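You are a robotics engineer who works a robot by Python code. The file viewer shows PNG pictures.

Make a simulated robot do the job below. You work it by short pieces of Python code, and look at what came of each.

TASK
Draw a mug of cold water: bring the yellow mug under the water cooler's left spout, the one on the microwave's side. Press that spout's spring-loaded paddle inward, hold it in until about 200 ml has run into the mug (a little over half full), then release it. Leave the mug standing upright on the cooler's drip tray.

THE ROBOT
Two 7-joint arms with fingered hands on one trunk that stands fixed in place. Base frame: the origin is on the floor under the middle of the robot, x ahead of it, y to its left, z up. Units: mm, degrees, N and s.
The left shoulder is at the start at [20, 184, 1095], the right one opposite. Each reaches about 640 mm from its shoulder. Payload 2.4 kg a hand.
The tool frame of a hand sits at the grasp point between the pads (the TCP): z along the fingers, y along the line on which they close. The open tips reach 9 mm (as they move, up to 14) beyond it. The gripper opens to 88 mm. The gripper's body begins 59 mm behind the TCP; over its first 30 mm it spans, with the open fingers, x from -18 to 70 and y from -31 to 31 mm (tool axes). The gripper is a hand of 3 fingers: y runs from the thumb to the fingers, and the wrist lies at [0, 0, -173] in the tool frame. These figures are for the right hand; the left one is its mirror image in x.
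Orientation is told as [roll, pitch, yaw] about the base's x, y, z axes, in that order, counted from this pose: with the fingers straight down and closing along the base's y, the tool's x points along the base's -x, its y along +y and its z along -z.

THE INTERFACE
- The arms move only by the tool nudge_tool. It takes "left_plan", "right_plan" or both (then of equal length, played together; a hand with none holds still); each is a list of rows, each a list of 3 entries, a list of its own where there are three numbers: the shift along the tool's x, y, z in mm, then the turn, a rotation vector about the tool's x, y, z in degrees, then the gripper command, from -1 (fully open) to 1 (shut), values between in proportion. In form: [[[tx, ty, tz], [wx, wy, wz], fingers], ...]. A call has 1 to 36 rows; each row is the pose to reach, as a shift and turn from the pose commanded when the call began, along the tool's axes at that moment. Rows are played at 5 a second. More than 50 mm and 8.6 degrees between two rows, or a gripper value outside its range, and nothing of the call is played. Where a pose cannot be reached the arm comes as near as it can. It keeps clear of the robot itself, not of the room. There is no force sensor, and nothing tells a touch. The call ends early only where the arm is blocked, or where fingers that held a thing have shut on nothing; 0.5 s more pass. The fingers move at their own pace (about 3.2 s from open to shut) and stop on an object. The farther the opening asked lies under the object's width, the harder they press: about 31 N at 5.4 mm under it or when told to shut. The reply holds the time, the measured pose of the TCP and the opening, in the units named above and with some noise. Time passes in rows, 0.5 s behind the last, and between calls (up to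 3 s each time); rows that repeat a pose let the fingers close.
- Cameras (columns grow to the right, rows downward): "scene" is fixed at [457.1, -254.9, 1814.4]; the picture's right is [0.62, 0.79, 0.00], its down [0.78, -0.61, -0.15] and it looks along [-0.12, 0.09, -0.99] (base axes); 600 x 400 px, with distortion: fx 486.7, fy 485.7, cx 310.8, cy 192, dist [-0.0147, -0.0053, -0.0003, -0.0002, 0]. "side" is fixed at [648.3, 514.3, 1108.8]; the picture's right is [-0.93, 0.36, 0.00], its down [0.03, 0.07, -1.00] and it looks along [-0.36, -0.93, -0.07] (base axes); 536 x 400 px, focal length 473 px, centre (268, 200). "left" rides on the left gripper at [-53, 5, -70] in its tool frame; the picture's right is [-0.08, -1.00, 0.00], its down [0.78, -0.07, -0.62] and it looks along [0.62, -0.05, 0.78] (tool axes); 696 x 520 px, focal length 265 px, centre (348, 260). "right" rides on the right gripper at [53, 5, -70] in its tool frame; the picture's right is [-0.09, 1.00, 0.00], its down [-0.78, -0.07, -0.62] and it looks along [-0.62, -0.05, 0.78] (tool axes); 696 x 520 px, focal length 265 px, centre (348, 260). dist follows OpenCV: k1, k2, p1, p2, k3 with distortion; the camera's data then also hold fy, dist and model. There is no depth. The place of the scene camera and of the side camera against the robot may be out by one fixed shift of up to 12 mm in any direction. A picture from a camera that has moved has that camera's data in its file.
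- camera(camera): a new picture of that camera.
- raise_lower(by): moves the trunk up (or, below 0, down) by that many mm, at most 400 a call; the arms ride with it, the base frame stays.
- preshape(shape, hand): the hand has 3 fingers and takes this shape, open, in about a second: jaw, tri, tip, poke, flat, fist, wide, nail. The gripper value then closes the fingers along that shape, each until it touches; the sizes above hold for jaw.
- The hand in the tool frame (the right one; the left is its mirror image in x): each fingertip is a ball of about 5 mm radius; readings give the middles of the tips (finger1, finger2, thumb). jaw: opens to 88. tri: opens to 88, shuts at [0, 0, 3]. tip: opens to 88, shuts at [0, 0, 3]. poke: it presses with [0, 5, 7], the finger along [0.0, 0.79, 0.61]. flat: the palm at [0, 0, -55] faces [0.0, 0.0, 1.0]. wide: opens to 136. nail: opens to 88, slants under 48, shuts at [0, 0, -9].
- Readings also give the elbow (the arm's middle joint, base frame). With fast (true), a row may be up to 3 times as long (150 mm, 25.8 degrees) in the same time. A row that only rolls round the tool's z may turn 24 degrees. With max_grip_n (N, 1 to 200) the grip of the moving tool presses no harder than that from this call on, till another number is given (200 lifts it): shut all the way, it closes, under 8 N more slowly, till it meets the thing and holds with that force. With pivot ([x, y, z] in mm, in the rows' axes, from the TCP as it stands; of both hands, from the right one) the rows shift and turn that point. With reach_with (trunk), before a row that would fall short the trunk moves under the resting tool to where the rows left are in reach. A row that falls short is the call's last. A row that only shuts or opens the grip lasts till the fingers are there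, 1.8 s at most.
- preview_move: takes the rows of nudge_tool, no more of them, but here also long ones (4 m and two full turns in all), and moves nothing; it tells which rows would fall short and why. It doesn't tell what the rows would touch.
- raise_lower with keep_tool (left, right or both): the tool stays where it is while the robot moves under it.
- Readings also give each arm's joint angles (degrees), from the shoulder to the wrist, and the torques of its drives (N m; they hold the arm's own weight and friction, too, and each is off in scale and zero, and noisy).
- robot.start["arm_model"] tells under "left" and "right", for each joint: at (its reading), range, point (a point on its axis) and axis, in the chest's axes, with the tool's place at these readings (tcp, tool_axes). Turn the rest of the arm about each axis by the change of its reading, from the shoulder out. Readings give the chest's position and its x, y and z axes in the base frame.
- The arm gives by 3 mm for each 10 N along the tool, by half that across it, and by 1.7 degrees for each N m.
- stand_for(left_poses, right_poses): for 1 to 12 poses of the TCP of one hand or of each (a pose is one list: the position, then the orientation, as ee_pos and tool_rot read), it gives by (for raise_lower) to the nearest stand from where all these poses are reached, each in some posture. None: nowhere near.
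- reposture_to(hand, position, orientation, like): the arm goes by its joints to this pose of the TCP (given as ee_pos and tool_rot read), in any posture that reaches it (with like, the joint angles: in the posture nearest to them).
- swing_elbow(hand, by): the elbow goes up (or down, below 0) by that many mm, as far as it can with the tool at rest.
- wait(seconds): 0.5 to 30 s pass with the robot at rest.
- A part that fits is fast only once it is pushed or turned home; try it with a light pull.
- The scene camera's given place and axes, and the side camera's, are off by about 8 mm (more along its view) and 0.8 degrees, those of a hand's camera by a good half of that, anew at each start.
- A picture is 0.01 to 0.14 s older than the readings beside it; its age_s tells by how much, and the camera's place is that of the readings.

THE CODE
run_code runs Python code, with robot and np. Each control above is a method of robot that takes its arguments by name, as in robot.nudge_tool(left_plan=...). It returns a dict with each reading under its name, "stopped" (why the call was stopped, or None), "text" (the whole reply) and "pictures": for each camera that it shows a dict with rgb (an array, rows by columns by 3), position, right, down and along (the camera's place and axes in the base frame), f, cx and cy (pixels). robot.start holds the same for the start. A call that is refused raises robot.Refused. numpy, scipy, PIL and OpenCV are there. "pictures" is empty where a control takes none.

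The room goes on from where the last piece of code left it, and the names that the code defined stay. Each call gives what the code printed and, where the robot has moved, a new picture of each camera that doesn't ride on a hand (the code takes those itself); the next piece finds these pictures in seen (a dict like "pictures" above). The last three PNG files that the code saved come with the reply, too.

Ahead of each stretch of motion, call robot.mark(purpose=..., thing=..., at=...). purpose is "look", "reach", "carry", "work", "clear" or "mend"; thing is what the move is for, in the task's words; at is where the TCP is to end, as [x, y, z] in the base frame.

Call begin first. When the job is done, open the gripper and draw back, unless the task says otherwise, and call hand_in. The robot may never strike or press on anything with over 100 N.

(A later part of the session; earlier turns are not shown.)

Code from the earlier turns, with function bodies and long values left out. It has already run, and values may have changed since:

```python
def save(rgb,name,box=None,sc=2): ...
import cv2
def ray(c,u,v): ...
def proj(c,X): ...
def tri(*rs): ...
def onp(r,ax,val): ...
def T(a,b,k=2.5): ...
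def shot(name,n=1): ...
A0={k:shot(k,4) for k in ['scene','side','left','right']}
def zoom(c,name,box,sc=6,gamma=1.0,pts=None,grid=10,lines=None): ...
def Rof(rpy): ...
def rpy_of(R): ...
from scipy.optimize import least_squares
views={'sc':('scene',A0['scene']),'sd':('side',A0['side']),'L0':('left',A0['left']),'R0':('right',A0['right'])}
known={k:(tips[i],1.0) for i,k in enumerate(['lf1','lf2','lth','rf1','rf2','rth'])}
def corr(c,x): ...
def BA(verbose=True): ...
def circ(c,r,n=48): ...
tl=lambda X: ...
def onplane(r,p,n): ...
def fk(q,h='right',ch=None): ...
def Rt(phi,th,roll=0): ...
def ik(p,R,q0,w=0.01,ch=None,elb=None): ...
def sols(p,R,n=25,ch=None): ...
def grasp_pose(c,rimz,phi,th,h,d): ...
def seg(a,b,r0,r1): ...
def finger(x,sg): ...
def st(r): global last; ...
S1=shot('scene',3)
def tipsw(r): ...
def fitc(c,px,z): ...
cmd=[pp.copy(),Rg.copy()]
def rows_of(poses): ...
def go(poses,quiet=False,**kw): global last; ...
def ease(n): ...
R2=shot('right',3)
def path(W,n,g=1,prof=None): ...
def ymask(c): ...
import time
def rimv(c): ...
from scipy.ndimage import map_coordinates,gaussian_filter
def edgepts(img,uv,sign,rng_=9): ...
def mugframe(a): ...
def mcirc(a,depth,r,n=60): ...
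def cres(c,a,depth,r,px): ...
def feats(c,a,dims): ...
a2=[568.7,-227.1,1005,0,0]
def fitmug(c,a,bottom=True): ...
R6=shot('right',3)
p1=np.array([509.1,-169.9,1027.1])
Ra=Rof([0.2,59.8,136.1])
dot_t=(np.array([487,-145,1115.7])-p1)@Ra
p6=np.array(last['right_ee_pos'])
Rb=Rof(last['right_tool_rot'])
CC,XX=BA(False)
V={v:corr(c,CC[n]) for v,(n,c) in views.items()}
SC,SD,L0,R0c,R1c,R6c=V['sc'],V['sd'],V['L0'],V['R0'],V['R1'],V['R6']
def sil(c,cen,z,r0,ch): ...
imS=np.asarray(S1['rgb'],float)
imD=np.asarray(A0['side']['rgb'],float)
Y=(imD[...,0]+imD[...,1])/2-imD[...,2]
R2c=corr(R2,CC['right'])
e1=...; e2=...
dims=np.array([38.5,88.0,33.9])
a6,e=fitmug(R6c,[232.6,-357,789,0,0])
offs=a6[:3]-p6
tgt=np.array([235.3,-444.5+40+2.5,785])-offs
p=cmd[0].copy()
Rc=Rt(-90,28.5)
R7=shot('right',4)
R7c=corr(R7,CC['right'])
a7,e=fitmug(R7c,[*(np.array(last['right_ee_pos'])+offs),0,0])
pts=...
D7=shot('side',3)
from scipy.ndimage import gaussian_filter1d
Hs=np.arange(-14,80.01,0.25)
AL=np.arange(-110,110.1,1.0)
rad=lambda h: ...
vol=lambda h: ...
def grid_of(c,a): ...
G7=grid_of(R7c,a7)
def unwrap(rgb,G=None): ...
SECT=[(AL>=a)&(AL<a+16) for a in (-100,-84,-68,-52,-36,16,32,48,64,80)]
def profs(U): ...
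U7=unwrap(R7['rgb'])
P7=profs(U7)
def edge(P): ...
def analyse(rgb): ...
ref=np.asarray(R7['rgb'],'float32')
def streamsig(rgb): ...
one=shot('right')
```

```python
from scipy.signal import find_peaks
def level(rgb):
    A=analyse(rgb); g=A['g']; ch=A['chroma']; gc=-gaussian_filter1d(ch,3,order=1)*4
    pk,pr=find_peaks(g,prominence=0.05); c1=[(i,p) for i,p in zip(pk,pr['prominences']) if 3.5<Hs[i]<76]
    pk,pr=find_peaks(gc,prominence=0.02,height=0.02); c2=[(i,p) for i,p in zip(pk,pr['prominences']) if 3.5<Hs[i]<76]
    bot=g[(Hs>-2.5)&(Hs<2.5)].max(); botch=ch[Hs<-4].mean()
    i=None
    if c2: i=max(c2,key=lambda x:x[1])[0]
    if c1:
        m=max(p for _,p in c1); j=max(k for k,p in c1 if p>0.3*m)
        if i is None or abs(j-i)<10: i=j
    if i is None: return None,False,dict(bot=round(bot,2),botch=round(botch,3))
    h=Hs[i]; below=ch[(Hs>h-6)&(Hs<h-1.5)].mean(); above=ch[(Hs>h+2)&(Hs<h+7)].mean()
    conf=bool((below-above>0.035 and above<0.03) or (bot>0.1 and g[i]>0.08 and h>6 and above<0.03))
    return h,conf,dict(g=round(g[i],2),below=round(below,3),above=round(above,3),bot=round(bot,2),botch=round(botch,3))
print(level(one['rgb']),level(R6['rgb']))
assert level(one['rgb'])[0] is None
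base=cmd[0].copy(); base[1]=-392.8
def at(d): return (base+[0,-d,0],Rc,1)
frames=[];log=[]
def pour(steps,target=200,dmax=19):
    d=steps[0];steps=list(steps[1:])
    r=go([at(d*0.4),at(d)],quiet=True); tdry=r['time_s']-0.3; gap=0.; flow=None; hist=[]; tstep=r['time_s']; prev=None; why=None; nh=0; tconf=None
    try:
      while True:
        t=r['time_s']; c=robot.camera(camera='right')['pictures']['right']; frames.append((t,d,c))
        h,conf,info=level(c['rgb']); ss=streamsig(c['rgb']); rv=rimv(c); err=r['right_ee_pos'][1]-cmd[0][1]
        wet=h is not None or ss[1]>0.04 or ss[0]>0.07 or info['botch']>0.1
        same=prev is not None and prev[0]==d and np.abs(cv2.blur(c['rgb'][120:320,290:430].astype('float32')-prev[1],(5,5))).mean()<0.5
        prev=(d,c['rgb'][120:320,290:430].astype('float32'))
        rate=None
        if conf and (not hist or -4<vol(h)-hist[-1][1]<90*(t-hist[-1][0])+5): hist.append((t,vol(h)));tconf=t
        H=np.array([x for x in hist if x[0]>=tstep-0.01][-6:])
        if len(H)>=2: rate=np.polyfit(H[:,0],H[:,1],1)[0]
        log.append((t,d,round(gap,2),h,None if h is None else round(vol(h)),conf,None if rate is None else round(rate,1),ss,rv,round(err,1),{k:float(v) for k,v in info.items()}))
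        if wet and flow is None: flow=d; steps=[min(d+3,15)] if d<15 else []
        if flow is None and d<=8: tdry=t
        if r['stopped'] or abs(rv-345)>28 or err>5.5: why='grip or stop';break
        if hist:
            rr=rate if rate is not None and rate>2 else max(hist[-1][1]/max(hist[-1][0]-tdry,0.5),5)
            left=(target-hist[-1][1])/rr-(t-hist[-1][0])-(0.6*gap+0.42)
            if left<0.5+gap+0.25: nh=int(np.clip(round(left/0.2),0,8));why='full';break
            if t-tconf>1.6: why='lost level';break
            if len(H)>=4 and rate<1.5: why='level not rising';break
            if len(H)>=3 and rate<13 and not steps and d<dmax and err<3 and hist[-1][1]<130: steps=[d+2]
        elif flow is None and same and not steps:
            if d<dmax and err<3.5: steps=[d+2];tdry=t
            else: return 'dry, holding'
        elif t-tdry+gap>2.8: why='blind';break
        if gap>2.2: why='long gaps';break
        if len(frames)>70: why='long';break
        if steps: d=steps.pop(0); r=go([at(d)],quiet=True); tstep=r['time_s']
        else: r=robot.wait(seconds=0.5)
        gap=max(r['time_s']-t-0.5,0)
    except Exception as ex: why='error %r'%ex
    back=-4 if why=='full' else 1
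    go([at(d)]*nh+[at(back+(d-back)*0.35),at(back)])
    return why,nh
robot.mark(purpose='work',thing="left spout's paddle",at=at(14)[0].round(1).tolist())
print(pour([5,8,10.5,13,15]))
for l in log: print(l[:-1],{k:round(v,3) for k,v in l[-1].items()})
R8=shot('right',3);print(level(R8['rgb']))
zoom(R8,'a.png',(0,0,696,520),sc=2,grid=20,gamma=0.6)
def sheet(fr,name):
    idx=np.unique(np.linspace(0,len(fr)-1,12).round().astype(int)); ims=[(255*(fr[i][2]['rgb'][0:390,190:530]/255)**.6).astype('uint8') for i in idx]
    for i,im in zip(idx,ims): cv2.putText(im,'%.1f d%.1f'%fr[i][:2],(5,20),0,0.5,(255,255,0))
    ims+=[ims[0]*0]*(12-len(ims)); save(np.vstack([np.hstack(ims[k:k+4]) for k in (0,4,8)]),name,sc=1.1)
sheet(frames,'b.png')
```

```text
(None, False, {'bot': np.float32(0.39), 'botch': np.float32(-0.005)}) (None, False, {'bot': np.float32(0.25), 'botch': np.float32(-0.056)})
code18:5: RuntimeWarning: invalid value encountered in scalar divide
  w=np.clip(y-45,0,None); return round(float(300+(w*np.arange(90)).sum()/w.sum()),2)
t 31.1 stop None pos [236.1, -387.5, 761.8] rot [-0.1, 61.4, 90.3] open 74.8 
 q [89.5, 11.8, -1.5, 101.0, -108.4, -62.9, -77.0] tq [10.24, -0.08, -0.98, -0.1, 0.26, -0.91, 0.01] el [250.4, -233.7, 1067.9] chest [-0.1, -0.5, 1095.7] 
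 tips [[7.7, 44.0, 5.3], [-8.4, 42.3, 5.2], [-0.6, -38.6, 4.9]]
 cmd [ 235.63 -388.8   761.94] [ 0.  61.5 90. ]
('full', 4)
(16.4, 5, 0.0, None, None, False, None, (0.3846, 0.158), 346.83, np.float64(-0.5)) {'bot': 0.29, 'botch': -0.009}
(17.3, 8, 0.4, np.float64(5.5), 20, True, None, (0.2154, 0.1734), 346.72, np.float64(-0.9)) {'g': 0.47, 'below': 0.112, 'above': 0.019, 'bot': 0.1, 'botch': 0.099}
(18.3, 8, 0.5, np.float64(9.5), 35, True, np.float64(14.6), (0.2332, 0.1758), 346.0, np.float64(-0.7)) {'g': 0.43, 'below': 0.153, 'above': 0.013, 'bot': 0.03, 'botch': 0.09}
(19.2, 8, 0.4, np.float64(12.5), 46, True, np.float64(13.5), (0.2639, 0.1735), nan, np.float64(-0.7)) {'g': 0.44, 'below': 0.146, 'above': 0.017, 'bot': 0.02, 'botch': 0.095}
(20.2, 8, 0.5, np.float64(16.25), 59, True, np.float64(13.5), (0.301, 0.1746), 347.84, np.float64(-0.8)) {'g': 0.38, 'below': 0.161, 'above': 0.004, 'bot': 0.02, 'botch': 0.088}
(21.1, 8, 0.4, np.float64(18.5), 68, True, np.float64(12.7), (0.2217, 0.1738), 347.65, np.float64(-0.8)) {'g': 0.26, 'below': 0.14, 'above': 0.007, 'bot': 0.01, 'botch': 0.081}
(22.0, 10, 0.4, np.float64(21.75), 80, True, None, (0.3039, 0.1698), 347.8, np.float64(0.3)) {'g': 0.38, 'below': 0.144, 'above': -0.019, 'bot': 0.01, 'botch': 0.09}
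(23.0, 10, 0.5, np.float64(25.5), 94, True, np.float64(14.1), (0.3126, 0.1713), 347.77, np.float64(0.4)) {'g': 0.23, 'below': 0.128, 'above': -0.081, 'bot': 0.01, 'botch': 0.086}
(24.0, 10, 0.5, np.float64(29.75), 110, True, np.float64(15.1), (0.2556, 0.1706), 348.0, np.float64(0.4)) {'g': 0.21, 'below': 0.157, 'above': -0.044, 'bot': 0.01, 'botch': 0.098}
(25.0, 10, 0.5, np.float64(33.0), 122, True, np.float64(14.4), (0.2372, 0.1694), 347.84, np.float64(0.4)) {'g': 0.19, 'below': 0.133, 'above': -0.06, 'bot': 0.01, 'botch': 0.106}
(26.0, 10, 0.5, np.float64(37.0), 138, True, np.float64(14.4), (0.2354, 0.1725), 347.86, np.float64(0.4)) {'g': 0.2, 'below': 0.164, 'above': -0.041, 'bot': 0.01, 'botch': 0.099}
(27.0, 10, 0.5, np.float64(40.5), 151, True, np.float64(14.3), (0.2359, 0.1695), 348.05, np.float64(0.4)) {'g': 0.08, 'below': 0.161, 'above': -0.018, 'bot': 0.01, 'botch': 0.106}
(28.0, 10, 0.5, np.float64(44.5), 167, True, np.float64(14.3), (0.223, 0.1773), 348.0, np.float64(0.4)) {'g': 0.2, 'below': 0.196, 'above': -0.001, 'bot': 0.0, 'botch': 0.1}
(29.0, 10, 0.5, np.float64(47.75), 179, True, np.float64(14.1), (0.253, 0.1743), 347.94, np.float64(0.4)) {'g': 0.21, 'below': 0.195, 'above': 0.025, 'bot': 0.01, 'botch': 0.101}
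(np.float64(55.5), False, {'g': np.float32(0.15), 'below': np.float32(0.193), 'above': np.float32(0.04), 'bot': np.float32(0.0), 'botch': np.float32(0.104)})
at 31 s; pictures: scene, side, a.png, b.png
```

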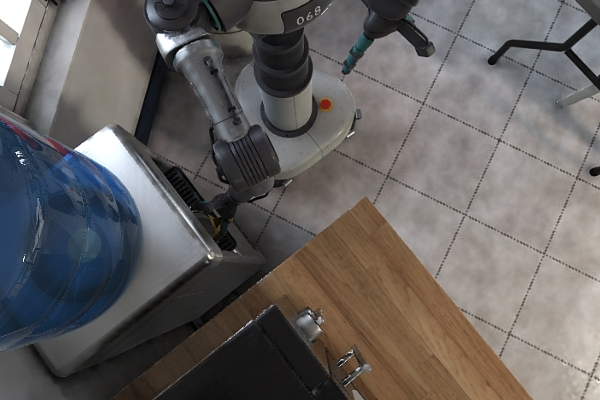

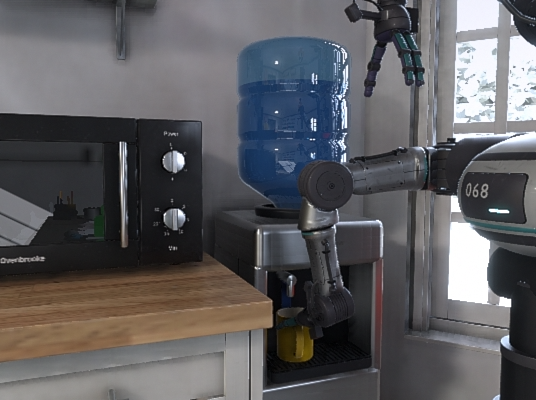

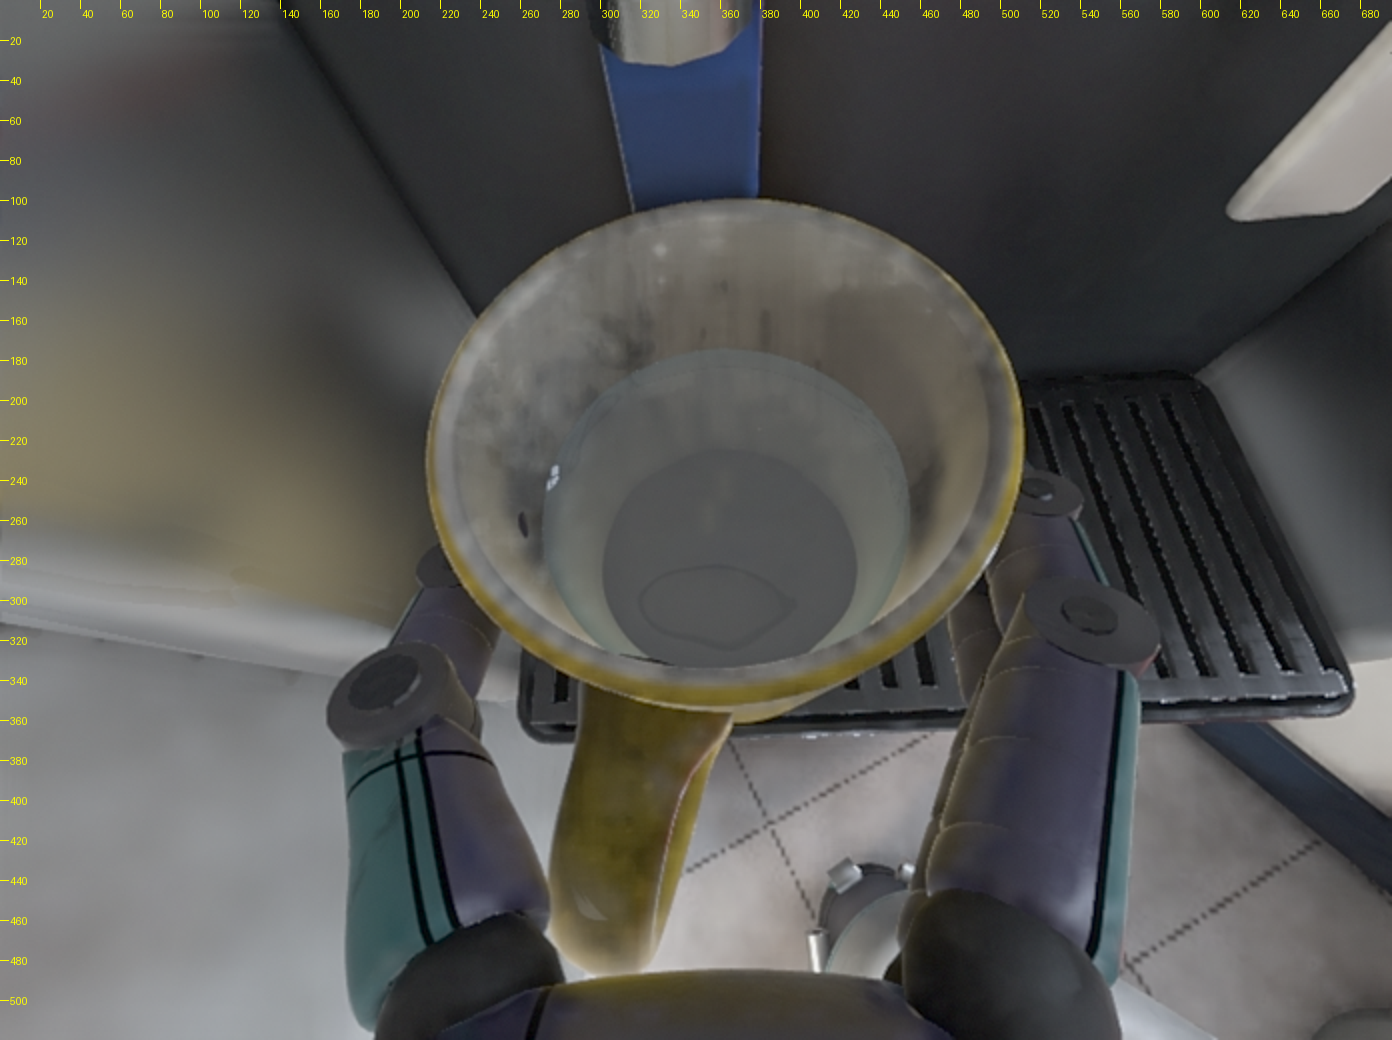

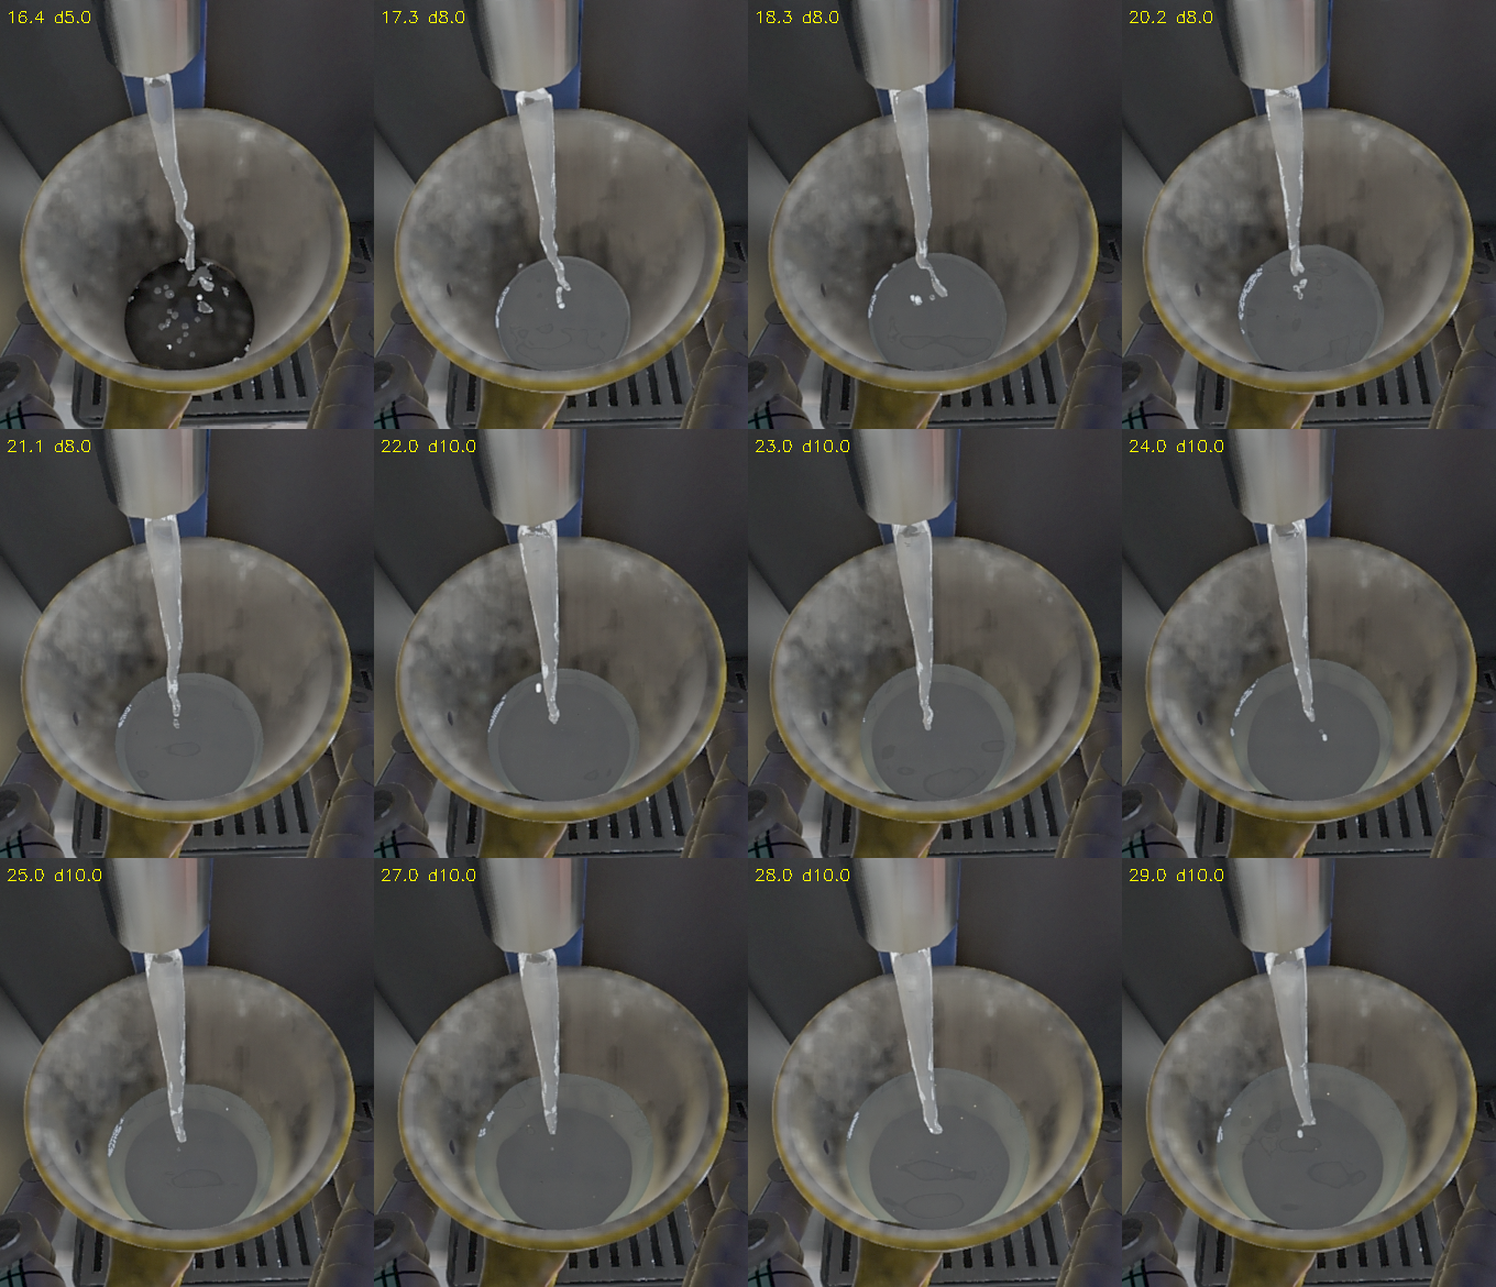

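```python
R8c=corr(R8,CC['right']);p8=np.array(last['right_ee_pos'])
im=np.asarray(R8['rgb'],float);chim=gaussian_filter(np.log(im[...,2]+12)-np.log(im[...,0]+12),1.0)
a8=np.array([*(p8+offs),0.5,-0.5]);hw=54
for it in range(3):
    e1,_=feats(R8c,a8,dims)
    uv=proj(R8c,mcirc(a8,88-hw,rad(hw)));ew=edgepts(chim,uv,-1,7);ew=ew[uv[:,1]<300]
    def f(z):
        o,R=mugframe(z);cen=o-(88-z[5])*R[:,2]
        return np.r_[cres(R8c,z,0,dims[0],e1),cres(R8c,[*cen,0,0],0,rad(z[5]),ew)]
    o=least_squares(f,[*a8,hw],loss='soft_l1');a8=o.x[:5];hw=o.x[5]
print(a8,hw,vol(hw),np.median(abs(o.fun)),a8[:3]-p8)
print('cam-tcp',R8['position']-p8,R7['position']-np.array([234.7,-391.2,762.9]),R6['position']-p6)
zoom(R8c,'a.png',(180,80,540,400),sc=3,pts=np.r_[mcirc(a8,0,dims[0]),mcirc(a8,88-hw,rad(hw))],grid=20,gamma=0.6)
zoom(R8c,'b.png',(490,170,696,380),sc=5,gamma=0.5)
zoom(R6c,'c.png',(470,120,676,330),sc=5,gamma=0.5)
```

```text
[ 233.41 -399.67  782.57    0.52    0.29] 54.84577347054132 207.2529431781803 0.8366823578899985 [ -2.69 -12.17  20.77]
cam-tcp [-4.7 36.  78.9] [-2.7 37.6 79.1] [-3.1 36.2 80.7]
at 31 s; pictures: a.png, b.png, c.png
```

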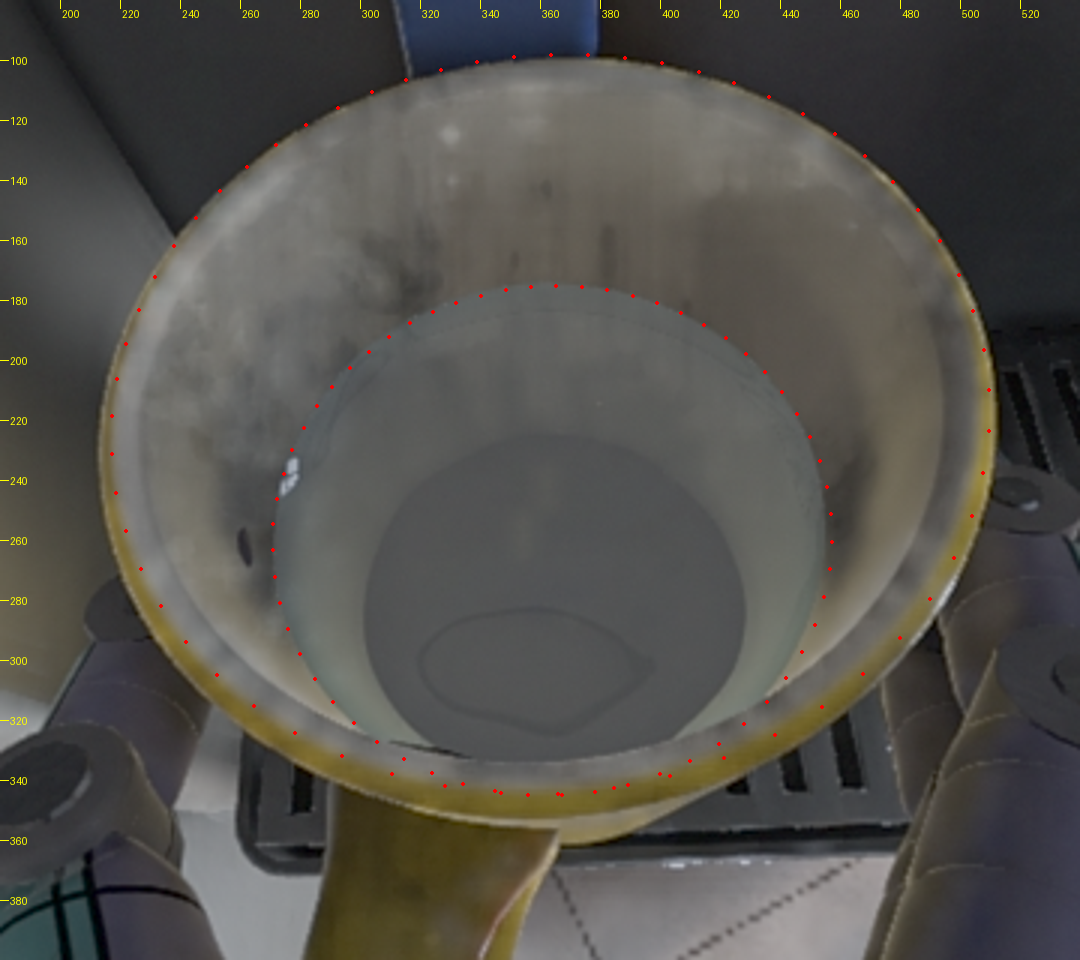

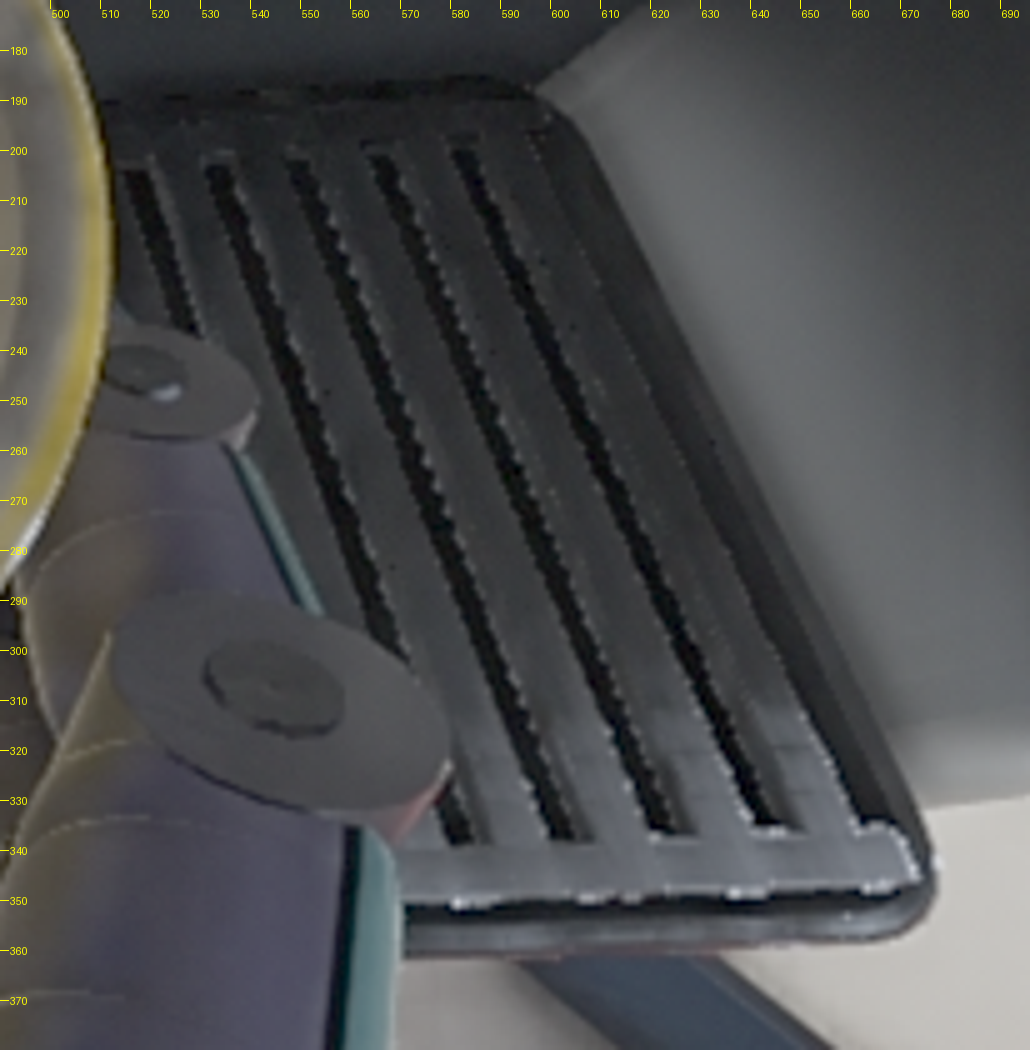

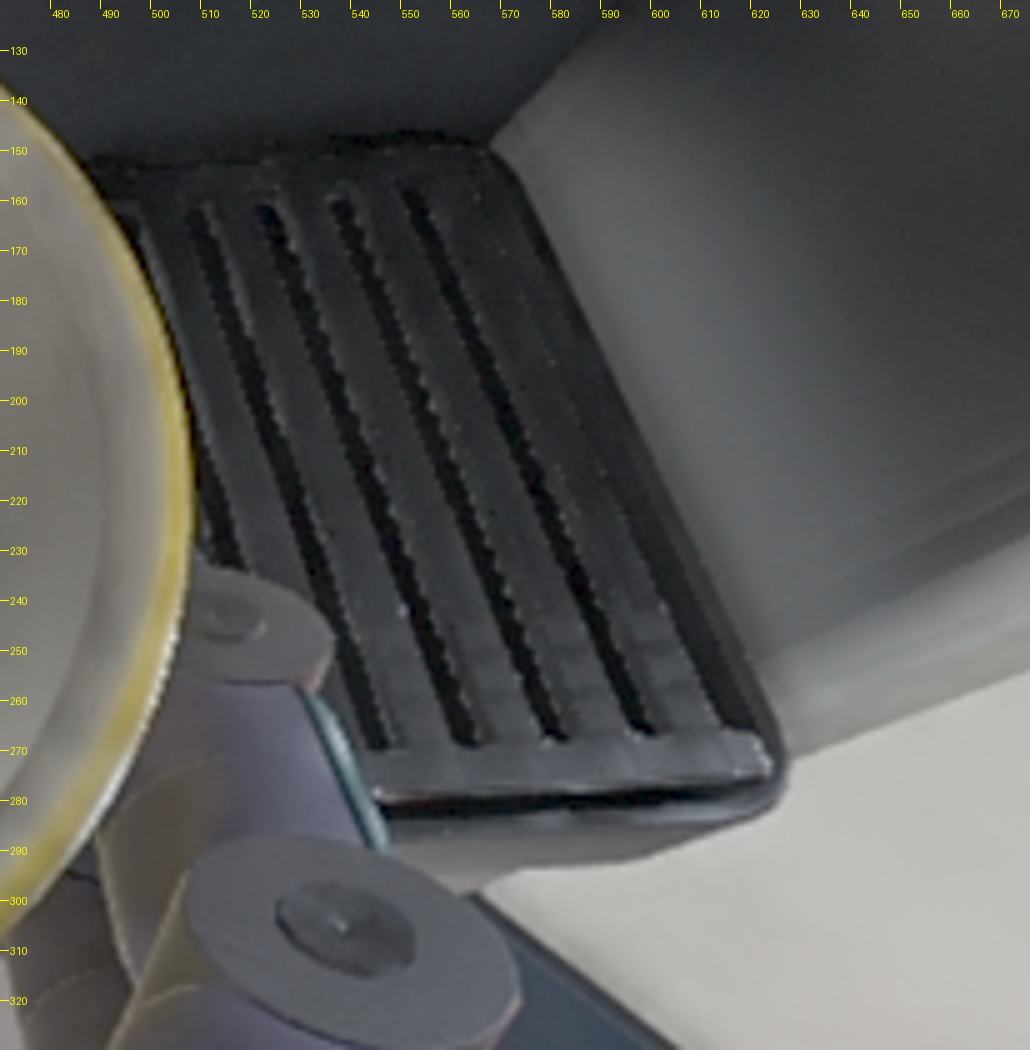

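```python
print(tri(ray(R8c,674,347),ray(R6c,624,275.5),ray(SD,369.5,356)))
p=cmd[0].copy();tg=np.array([235.0,-389.6,745.3])
robot.mark(purpose='carry',thing='yellow mug',at=tg.tolist())
r=go([(p+(tg-p)*t,Rc,1) for t in (0.15,0.45,0.72,0.89,0.97,1.0)])
R9=shot('right',3);R9c=corr(R9,CC['right']);print(rimv(R8),rimv(R9))
zoom(R9c,'a.png',(0,0,696,520),sc=2,grid=20,gamma=0.6)
D9=shot('side',3)
zoom(corr(D9,CC['side']),'b.png',(250,260,380,390),sc=8,gamma=0.6,pts=np.r_[circ([234,-401,673.5],36.5,24),circ([234,-401,768.5],39.5,24)])
```

```text
(array([  68.4, -362.3,  678.9]), [0.4, 0.5, 0.1])
t 32.4 stop None pos [234.8, -388.7, 750.3] rot [-0.4, 61.8, 90.0] open 74.7 
 q [86.4, 12.7, -0.3, 97.5, -108.7, -63.8, -77.5] tq [4.14, -0.29, 2.29, -0.17, -0.08, 1.25, 0.04] el [250.2, -235.7, 1054.1] chest [-0.5, 0.2, 1095.0] 
 tips [[7.7, 44.0, 5.3], [-8.4, 42.3, 5.2], [-0.6, -38.6, 4.9]]
 cmd [ 235.  -389.6  745.3] [ 0.  61.5 90. ]
nan 346.3
at 32 s; pictures: scene, side, a.png, b.png
```

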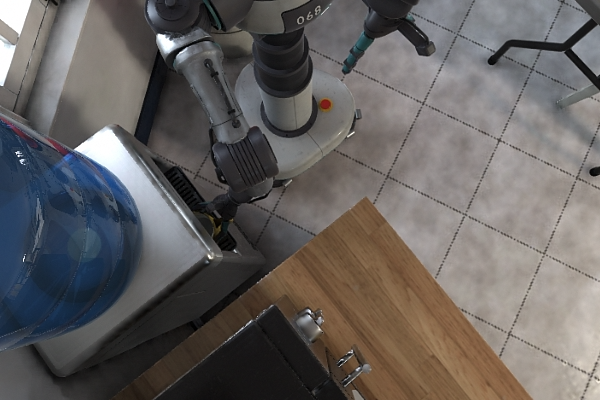

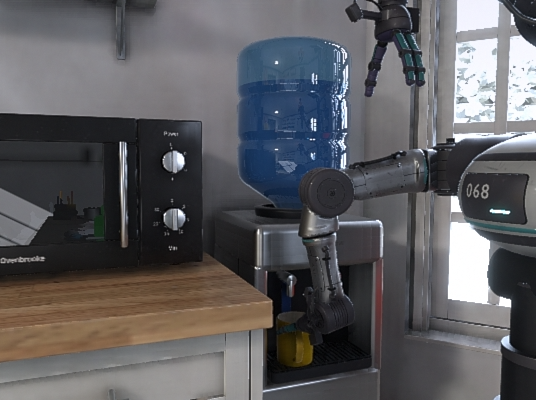

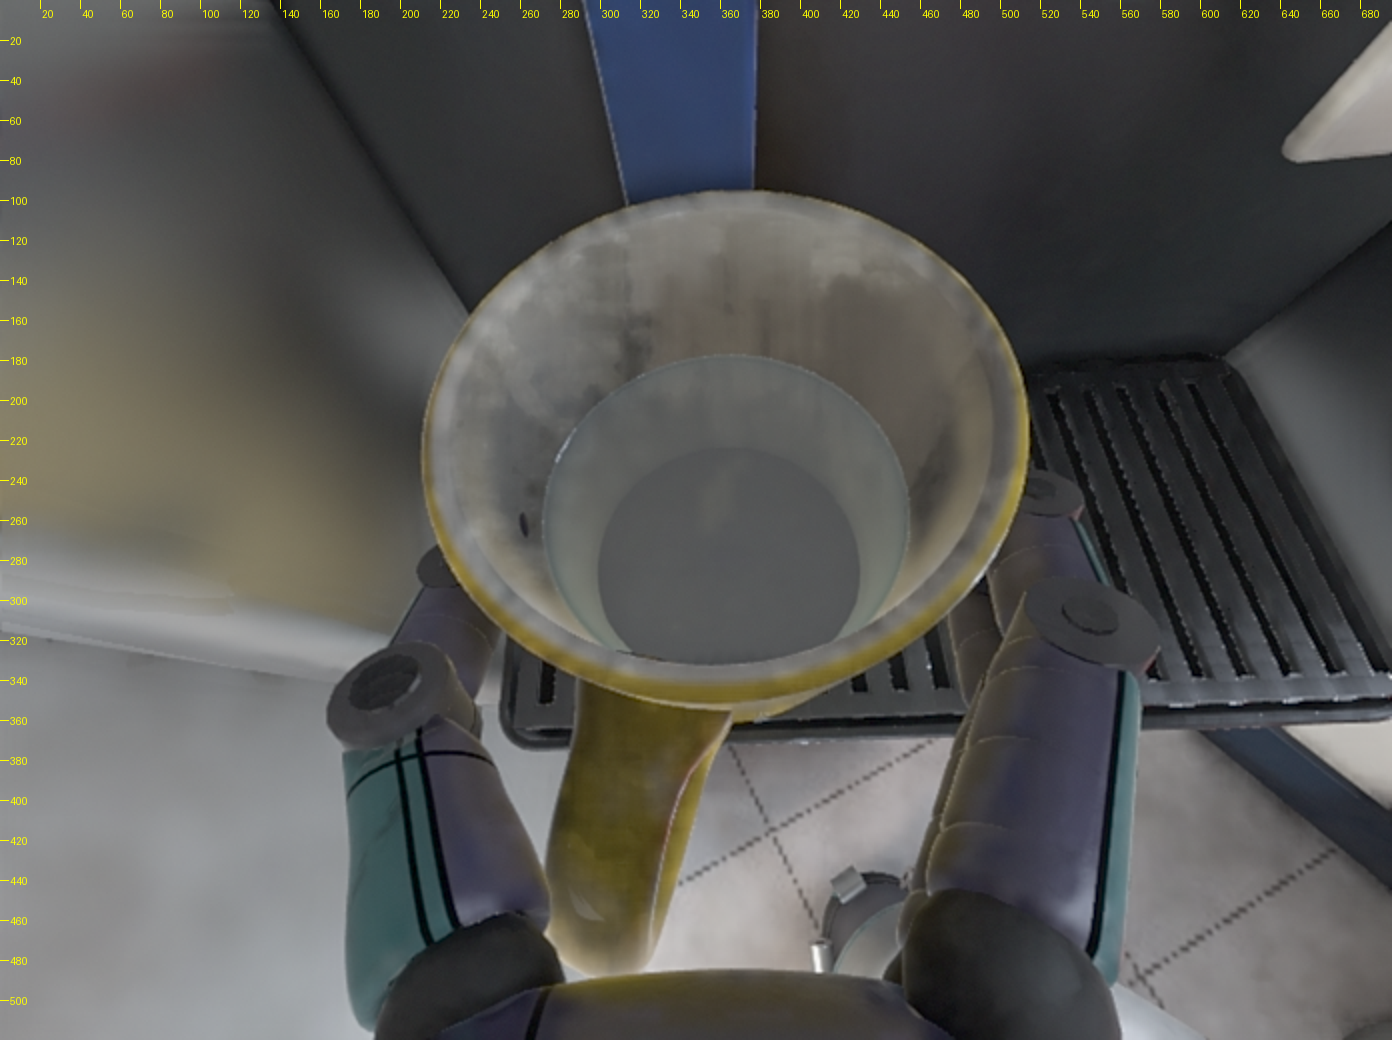

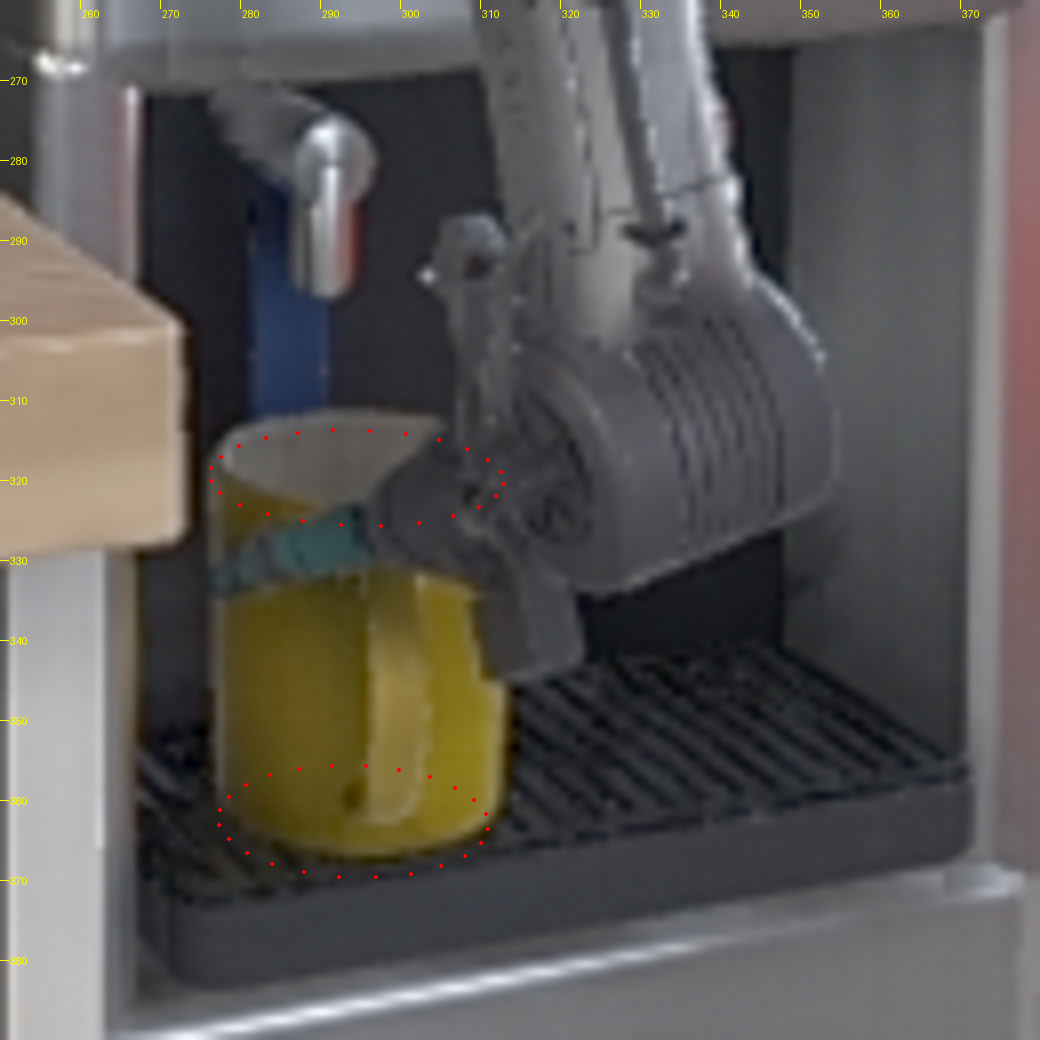

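```python
p=cmd[0]+[-0.7,0.3,5.2]
end=p-115*Rc[:,2]+[0,0,5]
robot.mark(purpose='clear',thing='yellow mug',at=end.round(1).tolist())
r=go([(p,Rc,1),(p,Rc,-1)])
assert r['right_opening']>86 and not r['stopped']
r=go([(p+(end-p)*t,Rc,-1) for t in ease(8)])
R10=shot('right',3);R10c=corr(R10,CC['right'])
zoom(R10c,'a.png',(0,0,696,520),sc=2,grid=20,gamma=0.6)
D10=shot('side',3)
zoom(corr(D10,CC['side']),'b.png',(250,260,380,390),sc=8,gamma=0.6,pts=np.r_[circ([234,-401,679],36.5,16),circ([234,-401,773.5],39.5,16)])
```

```text
t 33.8 stop None pos [235.9, -389.5, 750.1] rot [0.0, 61.4, 90.2] open 87.7 
 q [87.1, 12.7, -0.4, 98.3, -108.8, -63.5, -77.6] tq [8.37, 0.34, -0.32, -0.35, 0.08, -0.22, -0.01] el [251.9, -236.4, 1054.0] chest [-0.2, -0.2, 1094.9] 
 tips [[7.8, 48.0, 4.1], [-7.5, 48.0, 3.8], [-0.2, -50.3, 3.6]]
 cmd [ 234.3 -389.3  750.5] [ 0.  61.5 90. ]
t 35.9 stop None pos [234.6, -287.5, 809.9] rot [-0.1, 61.4, 90.2] open 87.7 
 q [99.0, 1.5, 12.8, 112.9, -93.6, -74.8, -75.7] tq [7.8, -0.15, 0.61, -0.09, 0.14, -0.28, 0.01] el [261.3, -185.1, 1108.3] chest [-0.0, 0.8, 1095.8] 
 tips [[6.8, 48.4, 3.6], [-7.5, 48.0, 3.8], [-0.2, -50.3, 3.6]]
 cmd [ 234.3  -288.24  810.37] [ 0.  61.5 90. ]
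at 36 s; pictures: scene, side, a.png, b.png
```

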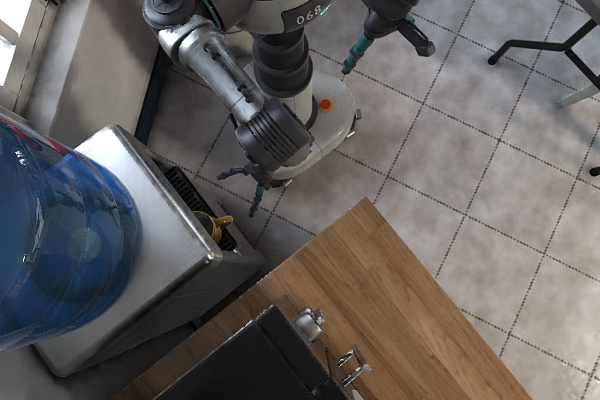

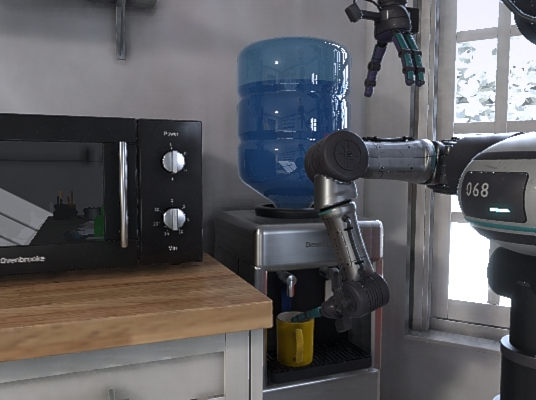

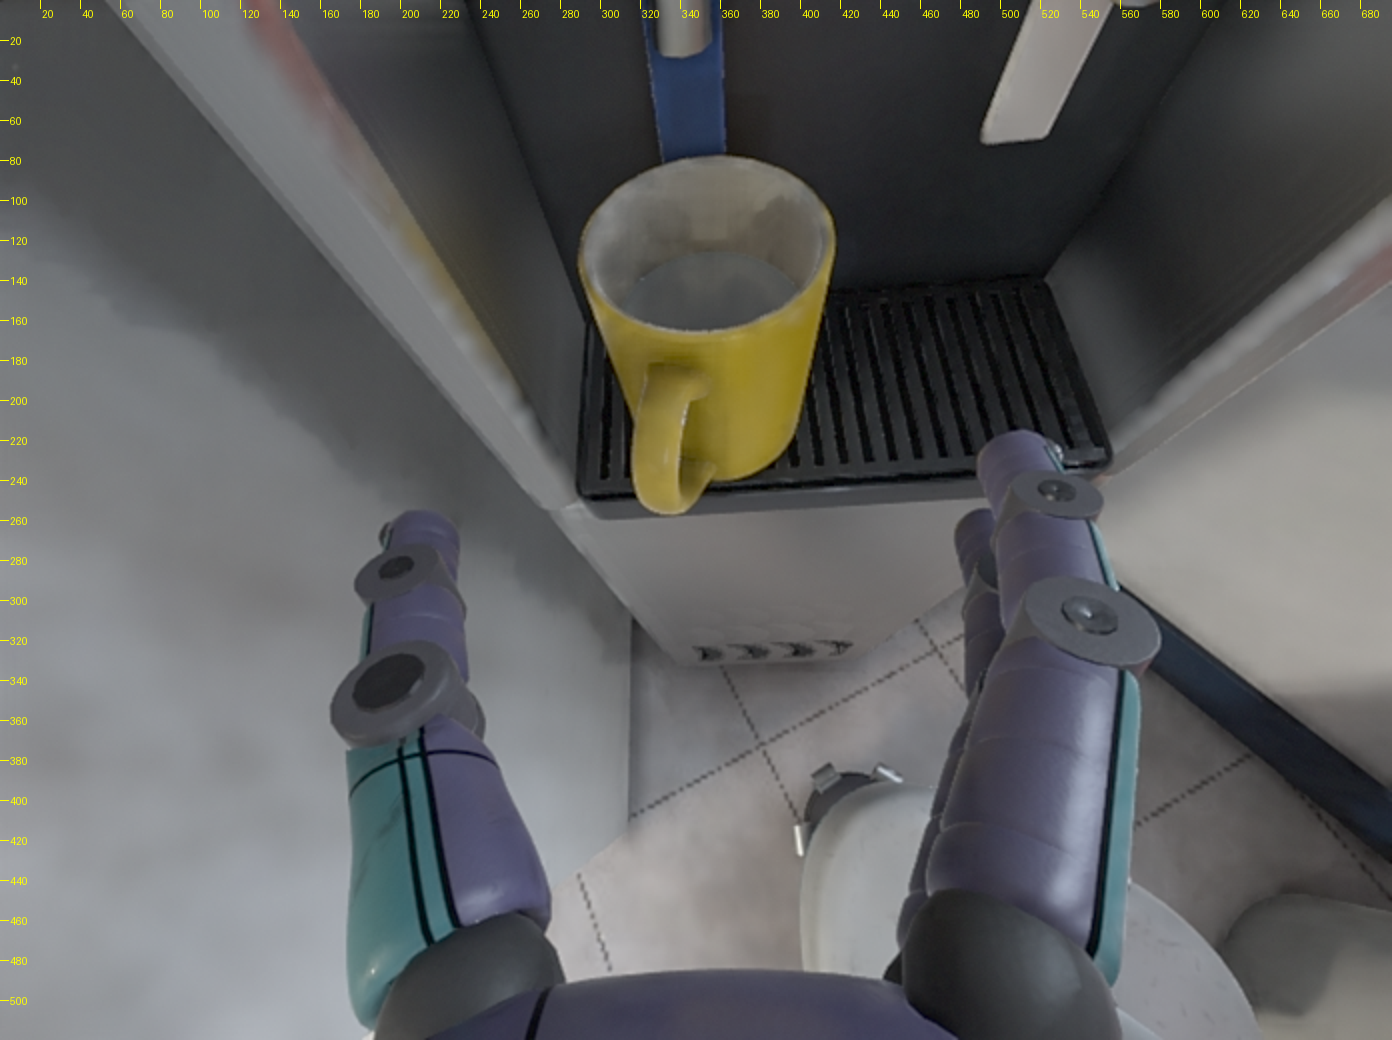

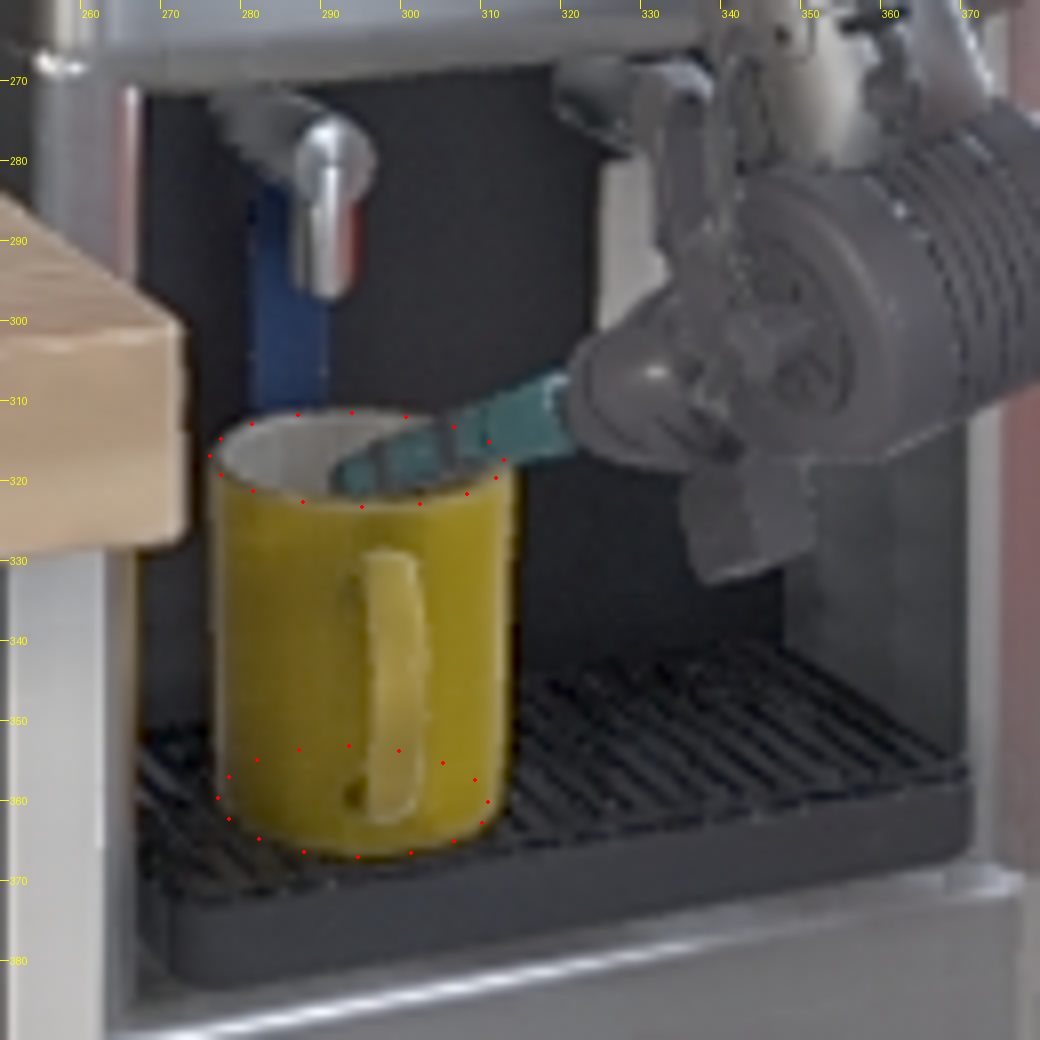

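```python
im=np.asarray(R10['rgb'],float)
a=[234,-401,773.5,0,0]
for it in range(3):
    e1=edgepts(gaussian_filter(im[...,2],0.7),proj(R10c,mcirc(a,0,38.5)),-1,5)
    o=least_squares(lambda z:cres(R10c,[*z,0,0],0,38.5,e1),a[:3],loss='soft_l1');a=[*o.x,0,0]
print(a)
for h in (50,52,54,56): 
    uv=proj(R10c,mcirc(a,88-h,rad(h),360));print(h,round(vol(h)),uv[uv[:,1].argmin()])
ch=(np.log(im[...,2]+12)-np.log(im[...,0]+12))[115:138,348:364].mean(1);print('water edge row',116+np.diff(ch).argmax())
for c in (A0['side'],D10):
    b=np.asarray(c['rgb'],float)[300:309,276:297];w=np.clip(b[...,2]-b[...,0]-8,0,None).mean(0);print('paddle col',276+(w*np.arange(21)).sum()/w.sum())
```

```text
[np.float64(232.67160100312225), np.float64(-400.2252053833435), np.float64(774.1519326327292), 0, 0]
50 188 [359.29 128.96]
52 196 [359.2  126.79]
54 204 [359.11 124.58]
56 212 [359.01 122.34]
water edge row 126
paddle col 285.86379453189727
paddle col 285.6784572767952
at 36 s; pictures: none, as the robot has not moved
```

Request:
hand_in()

```text
Handed in.
```

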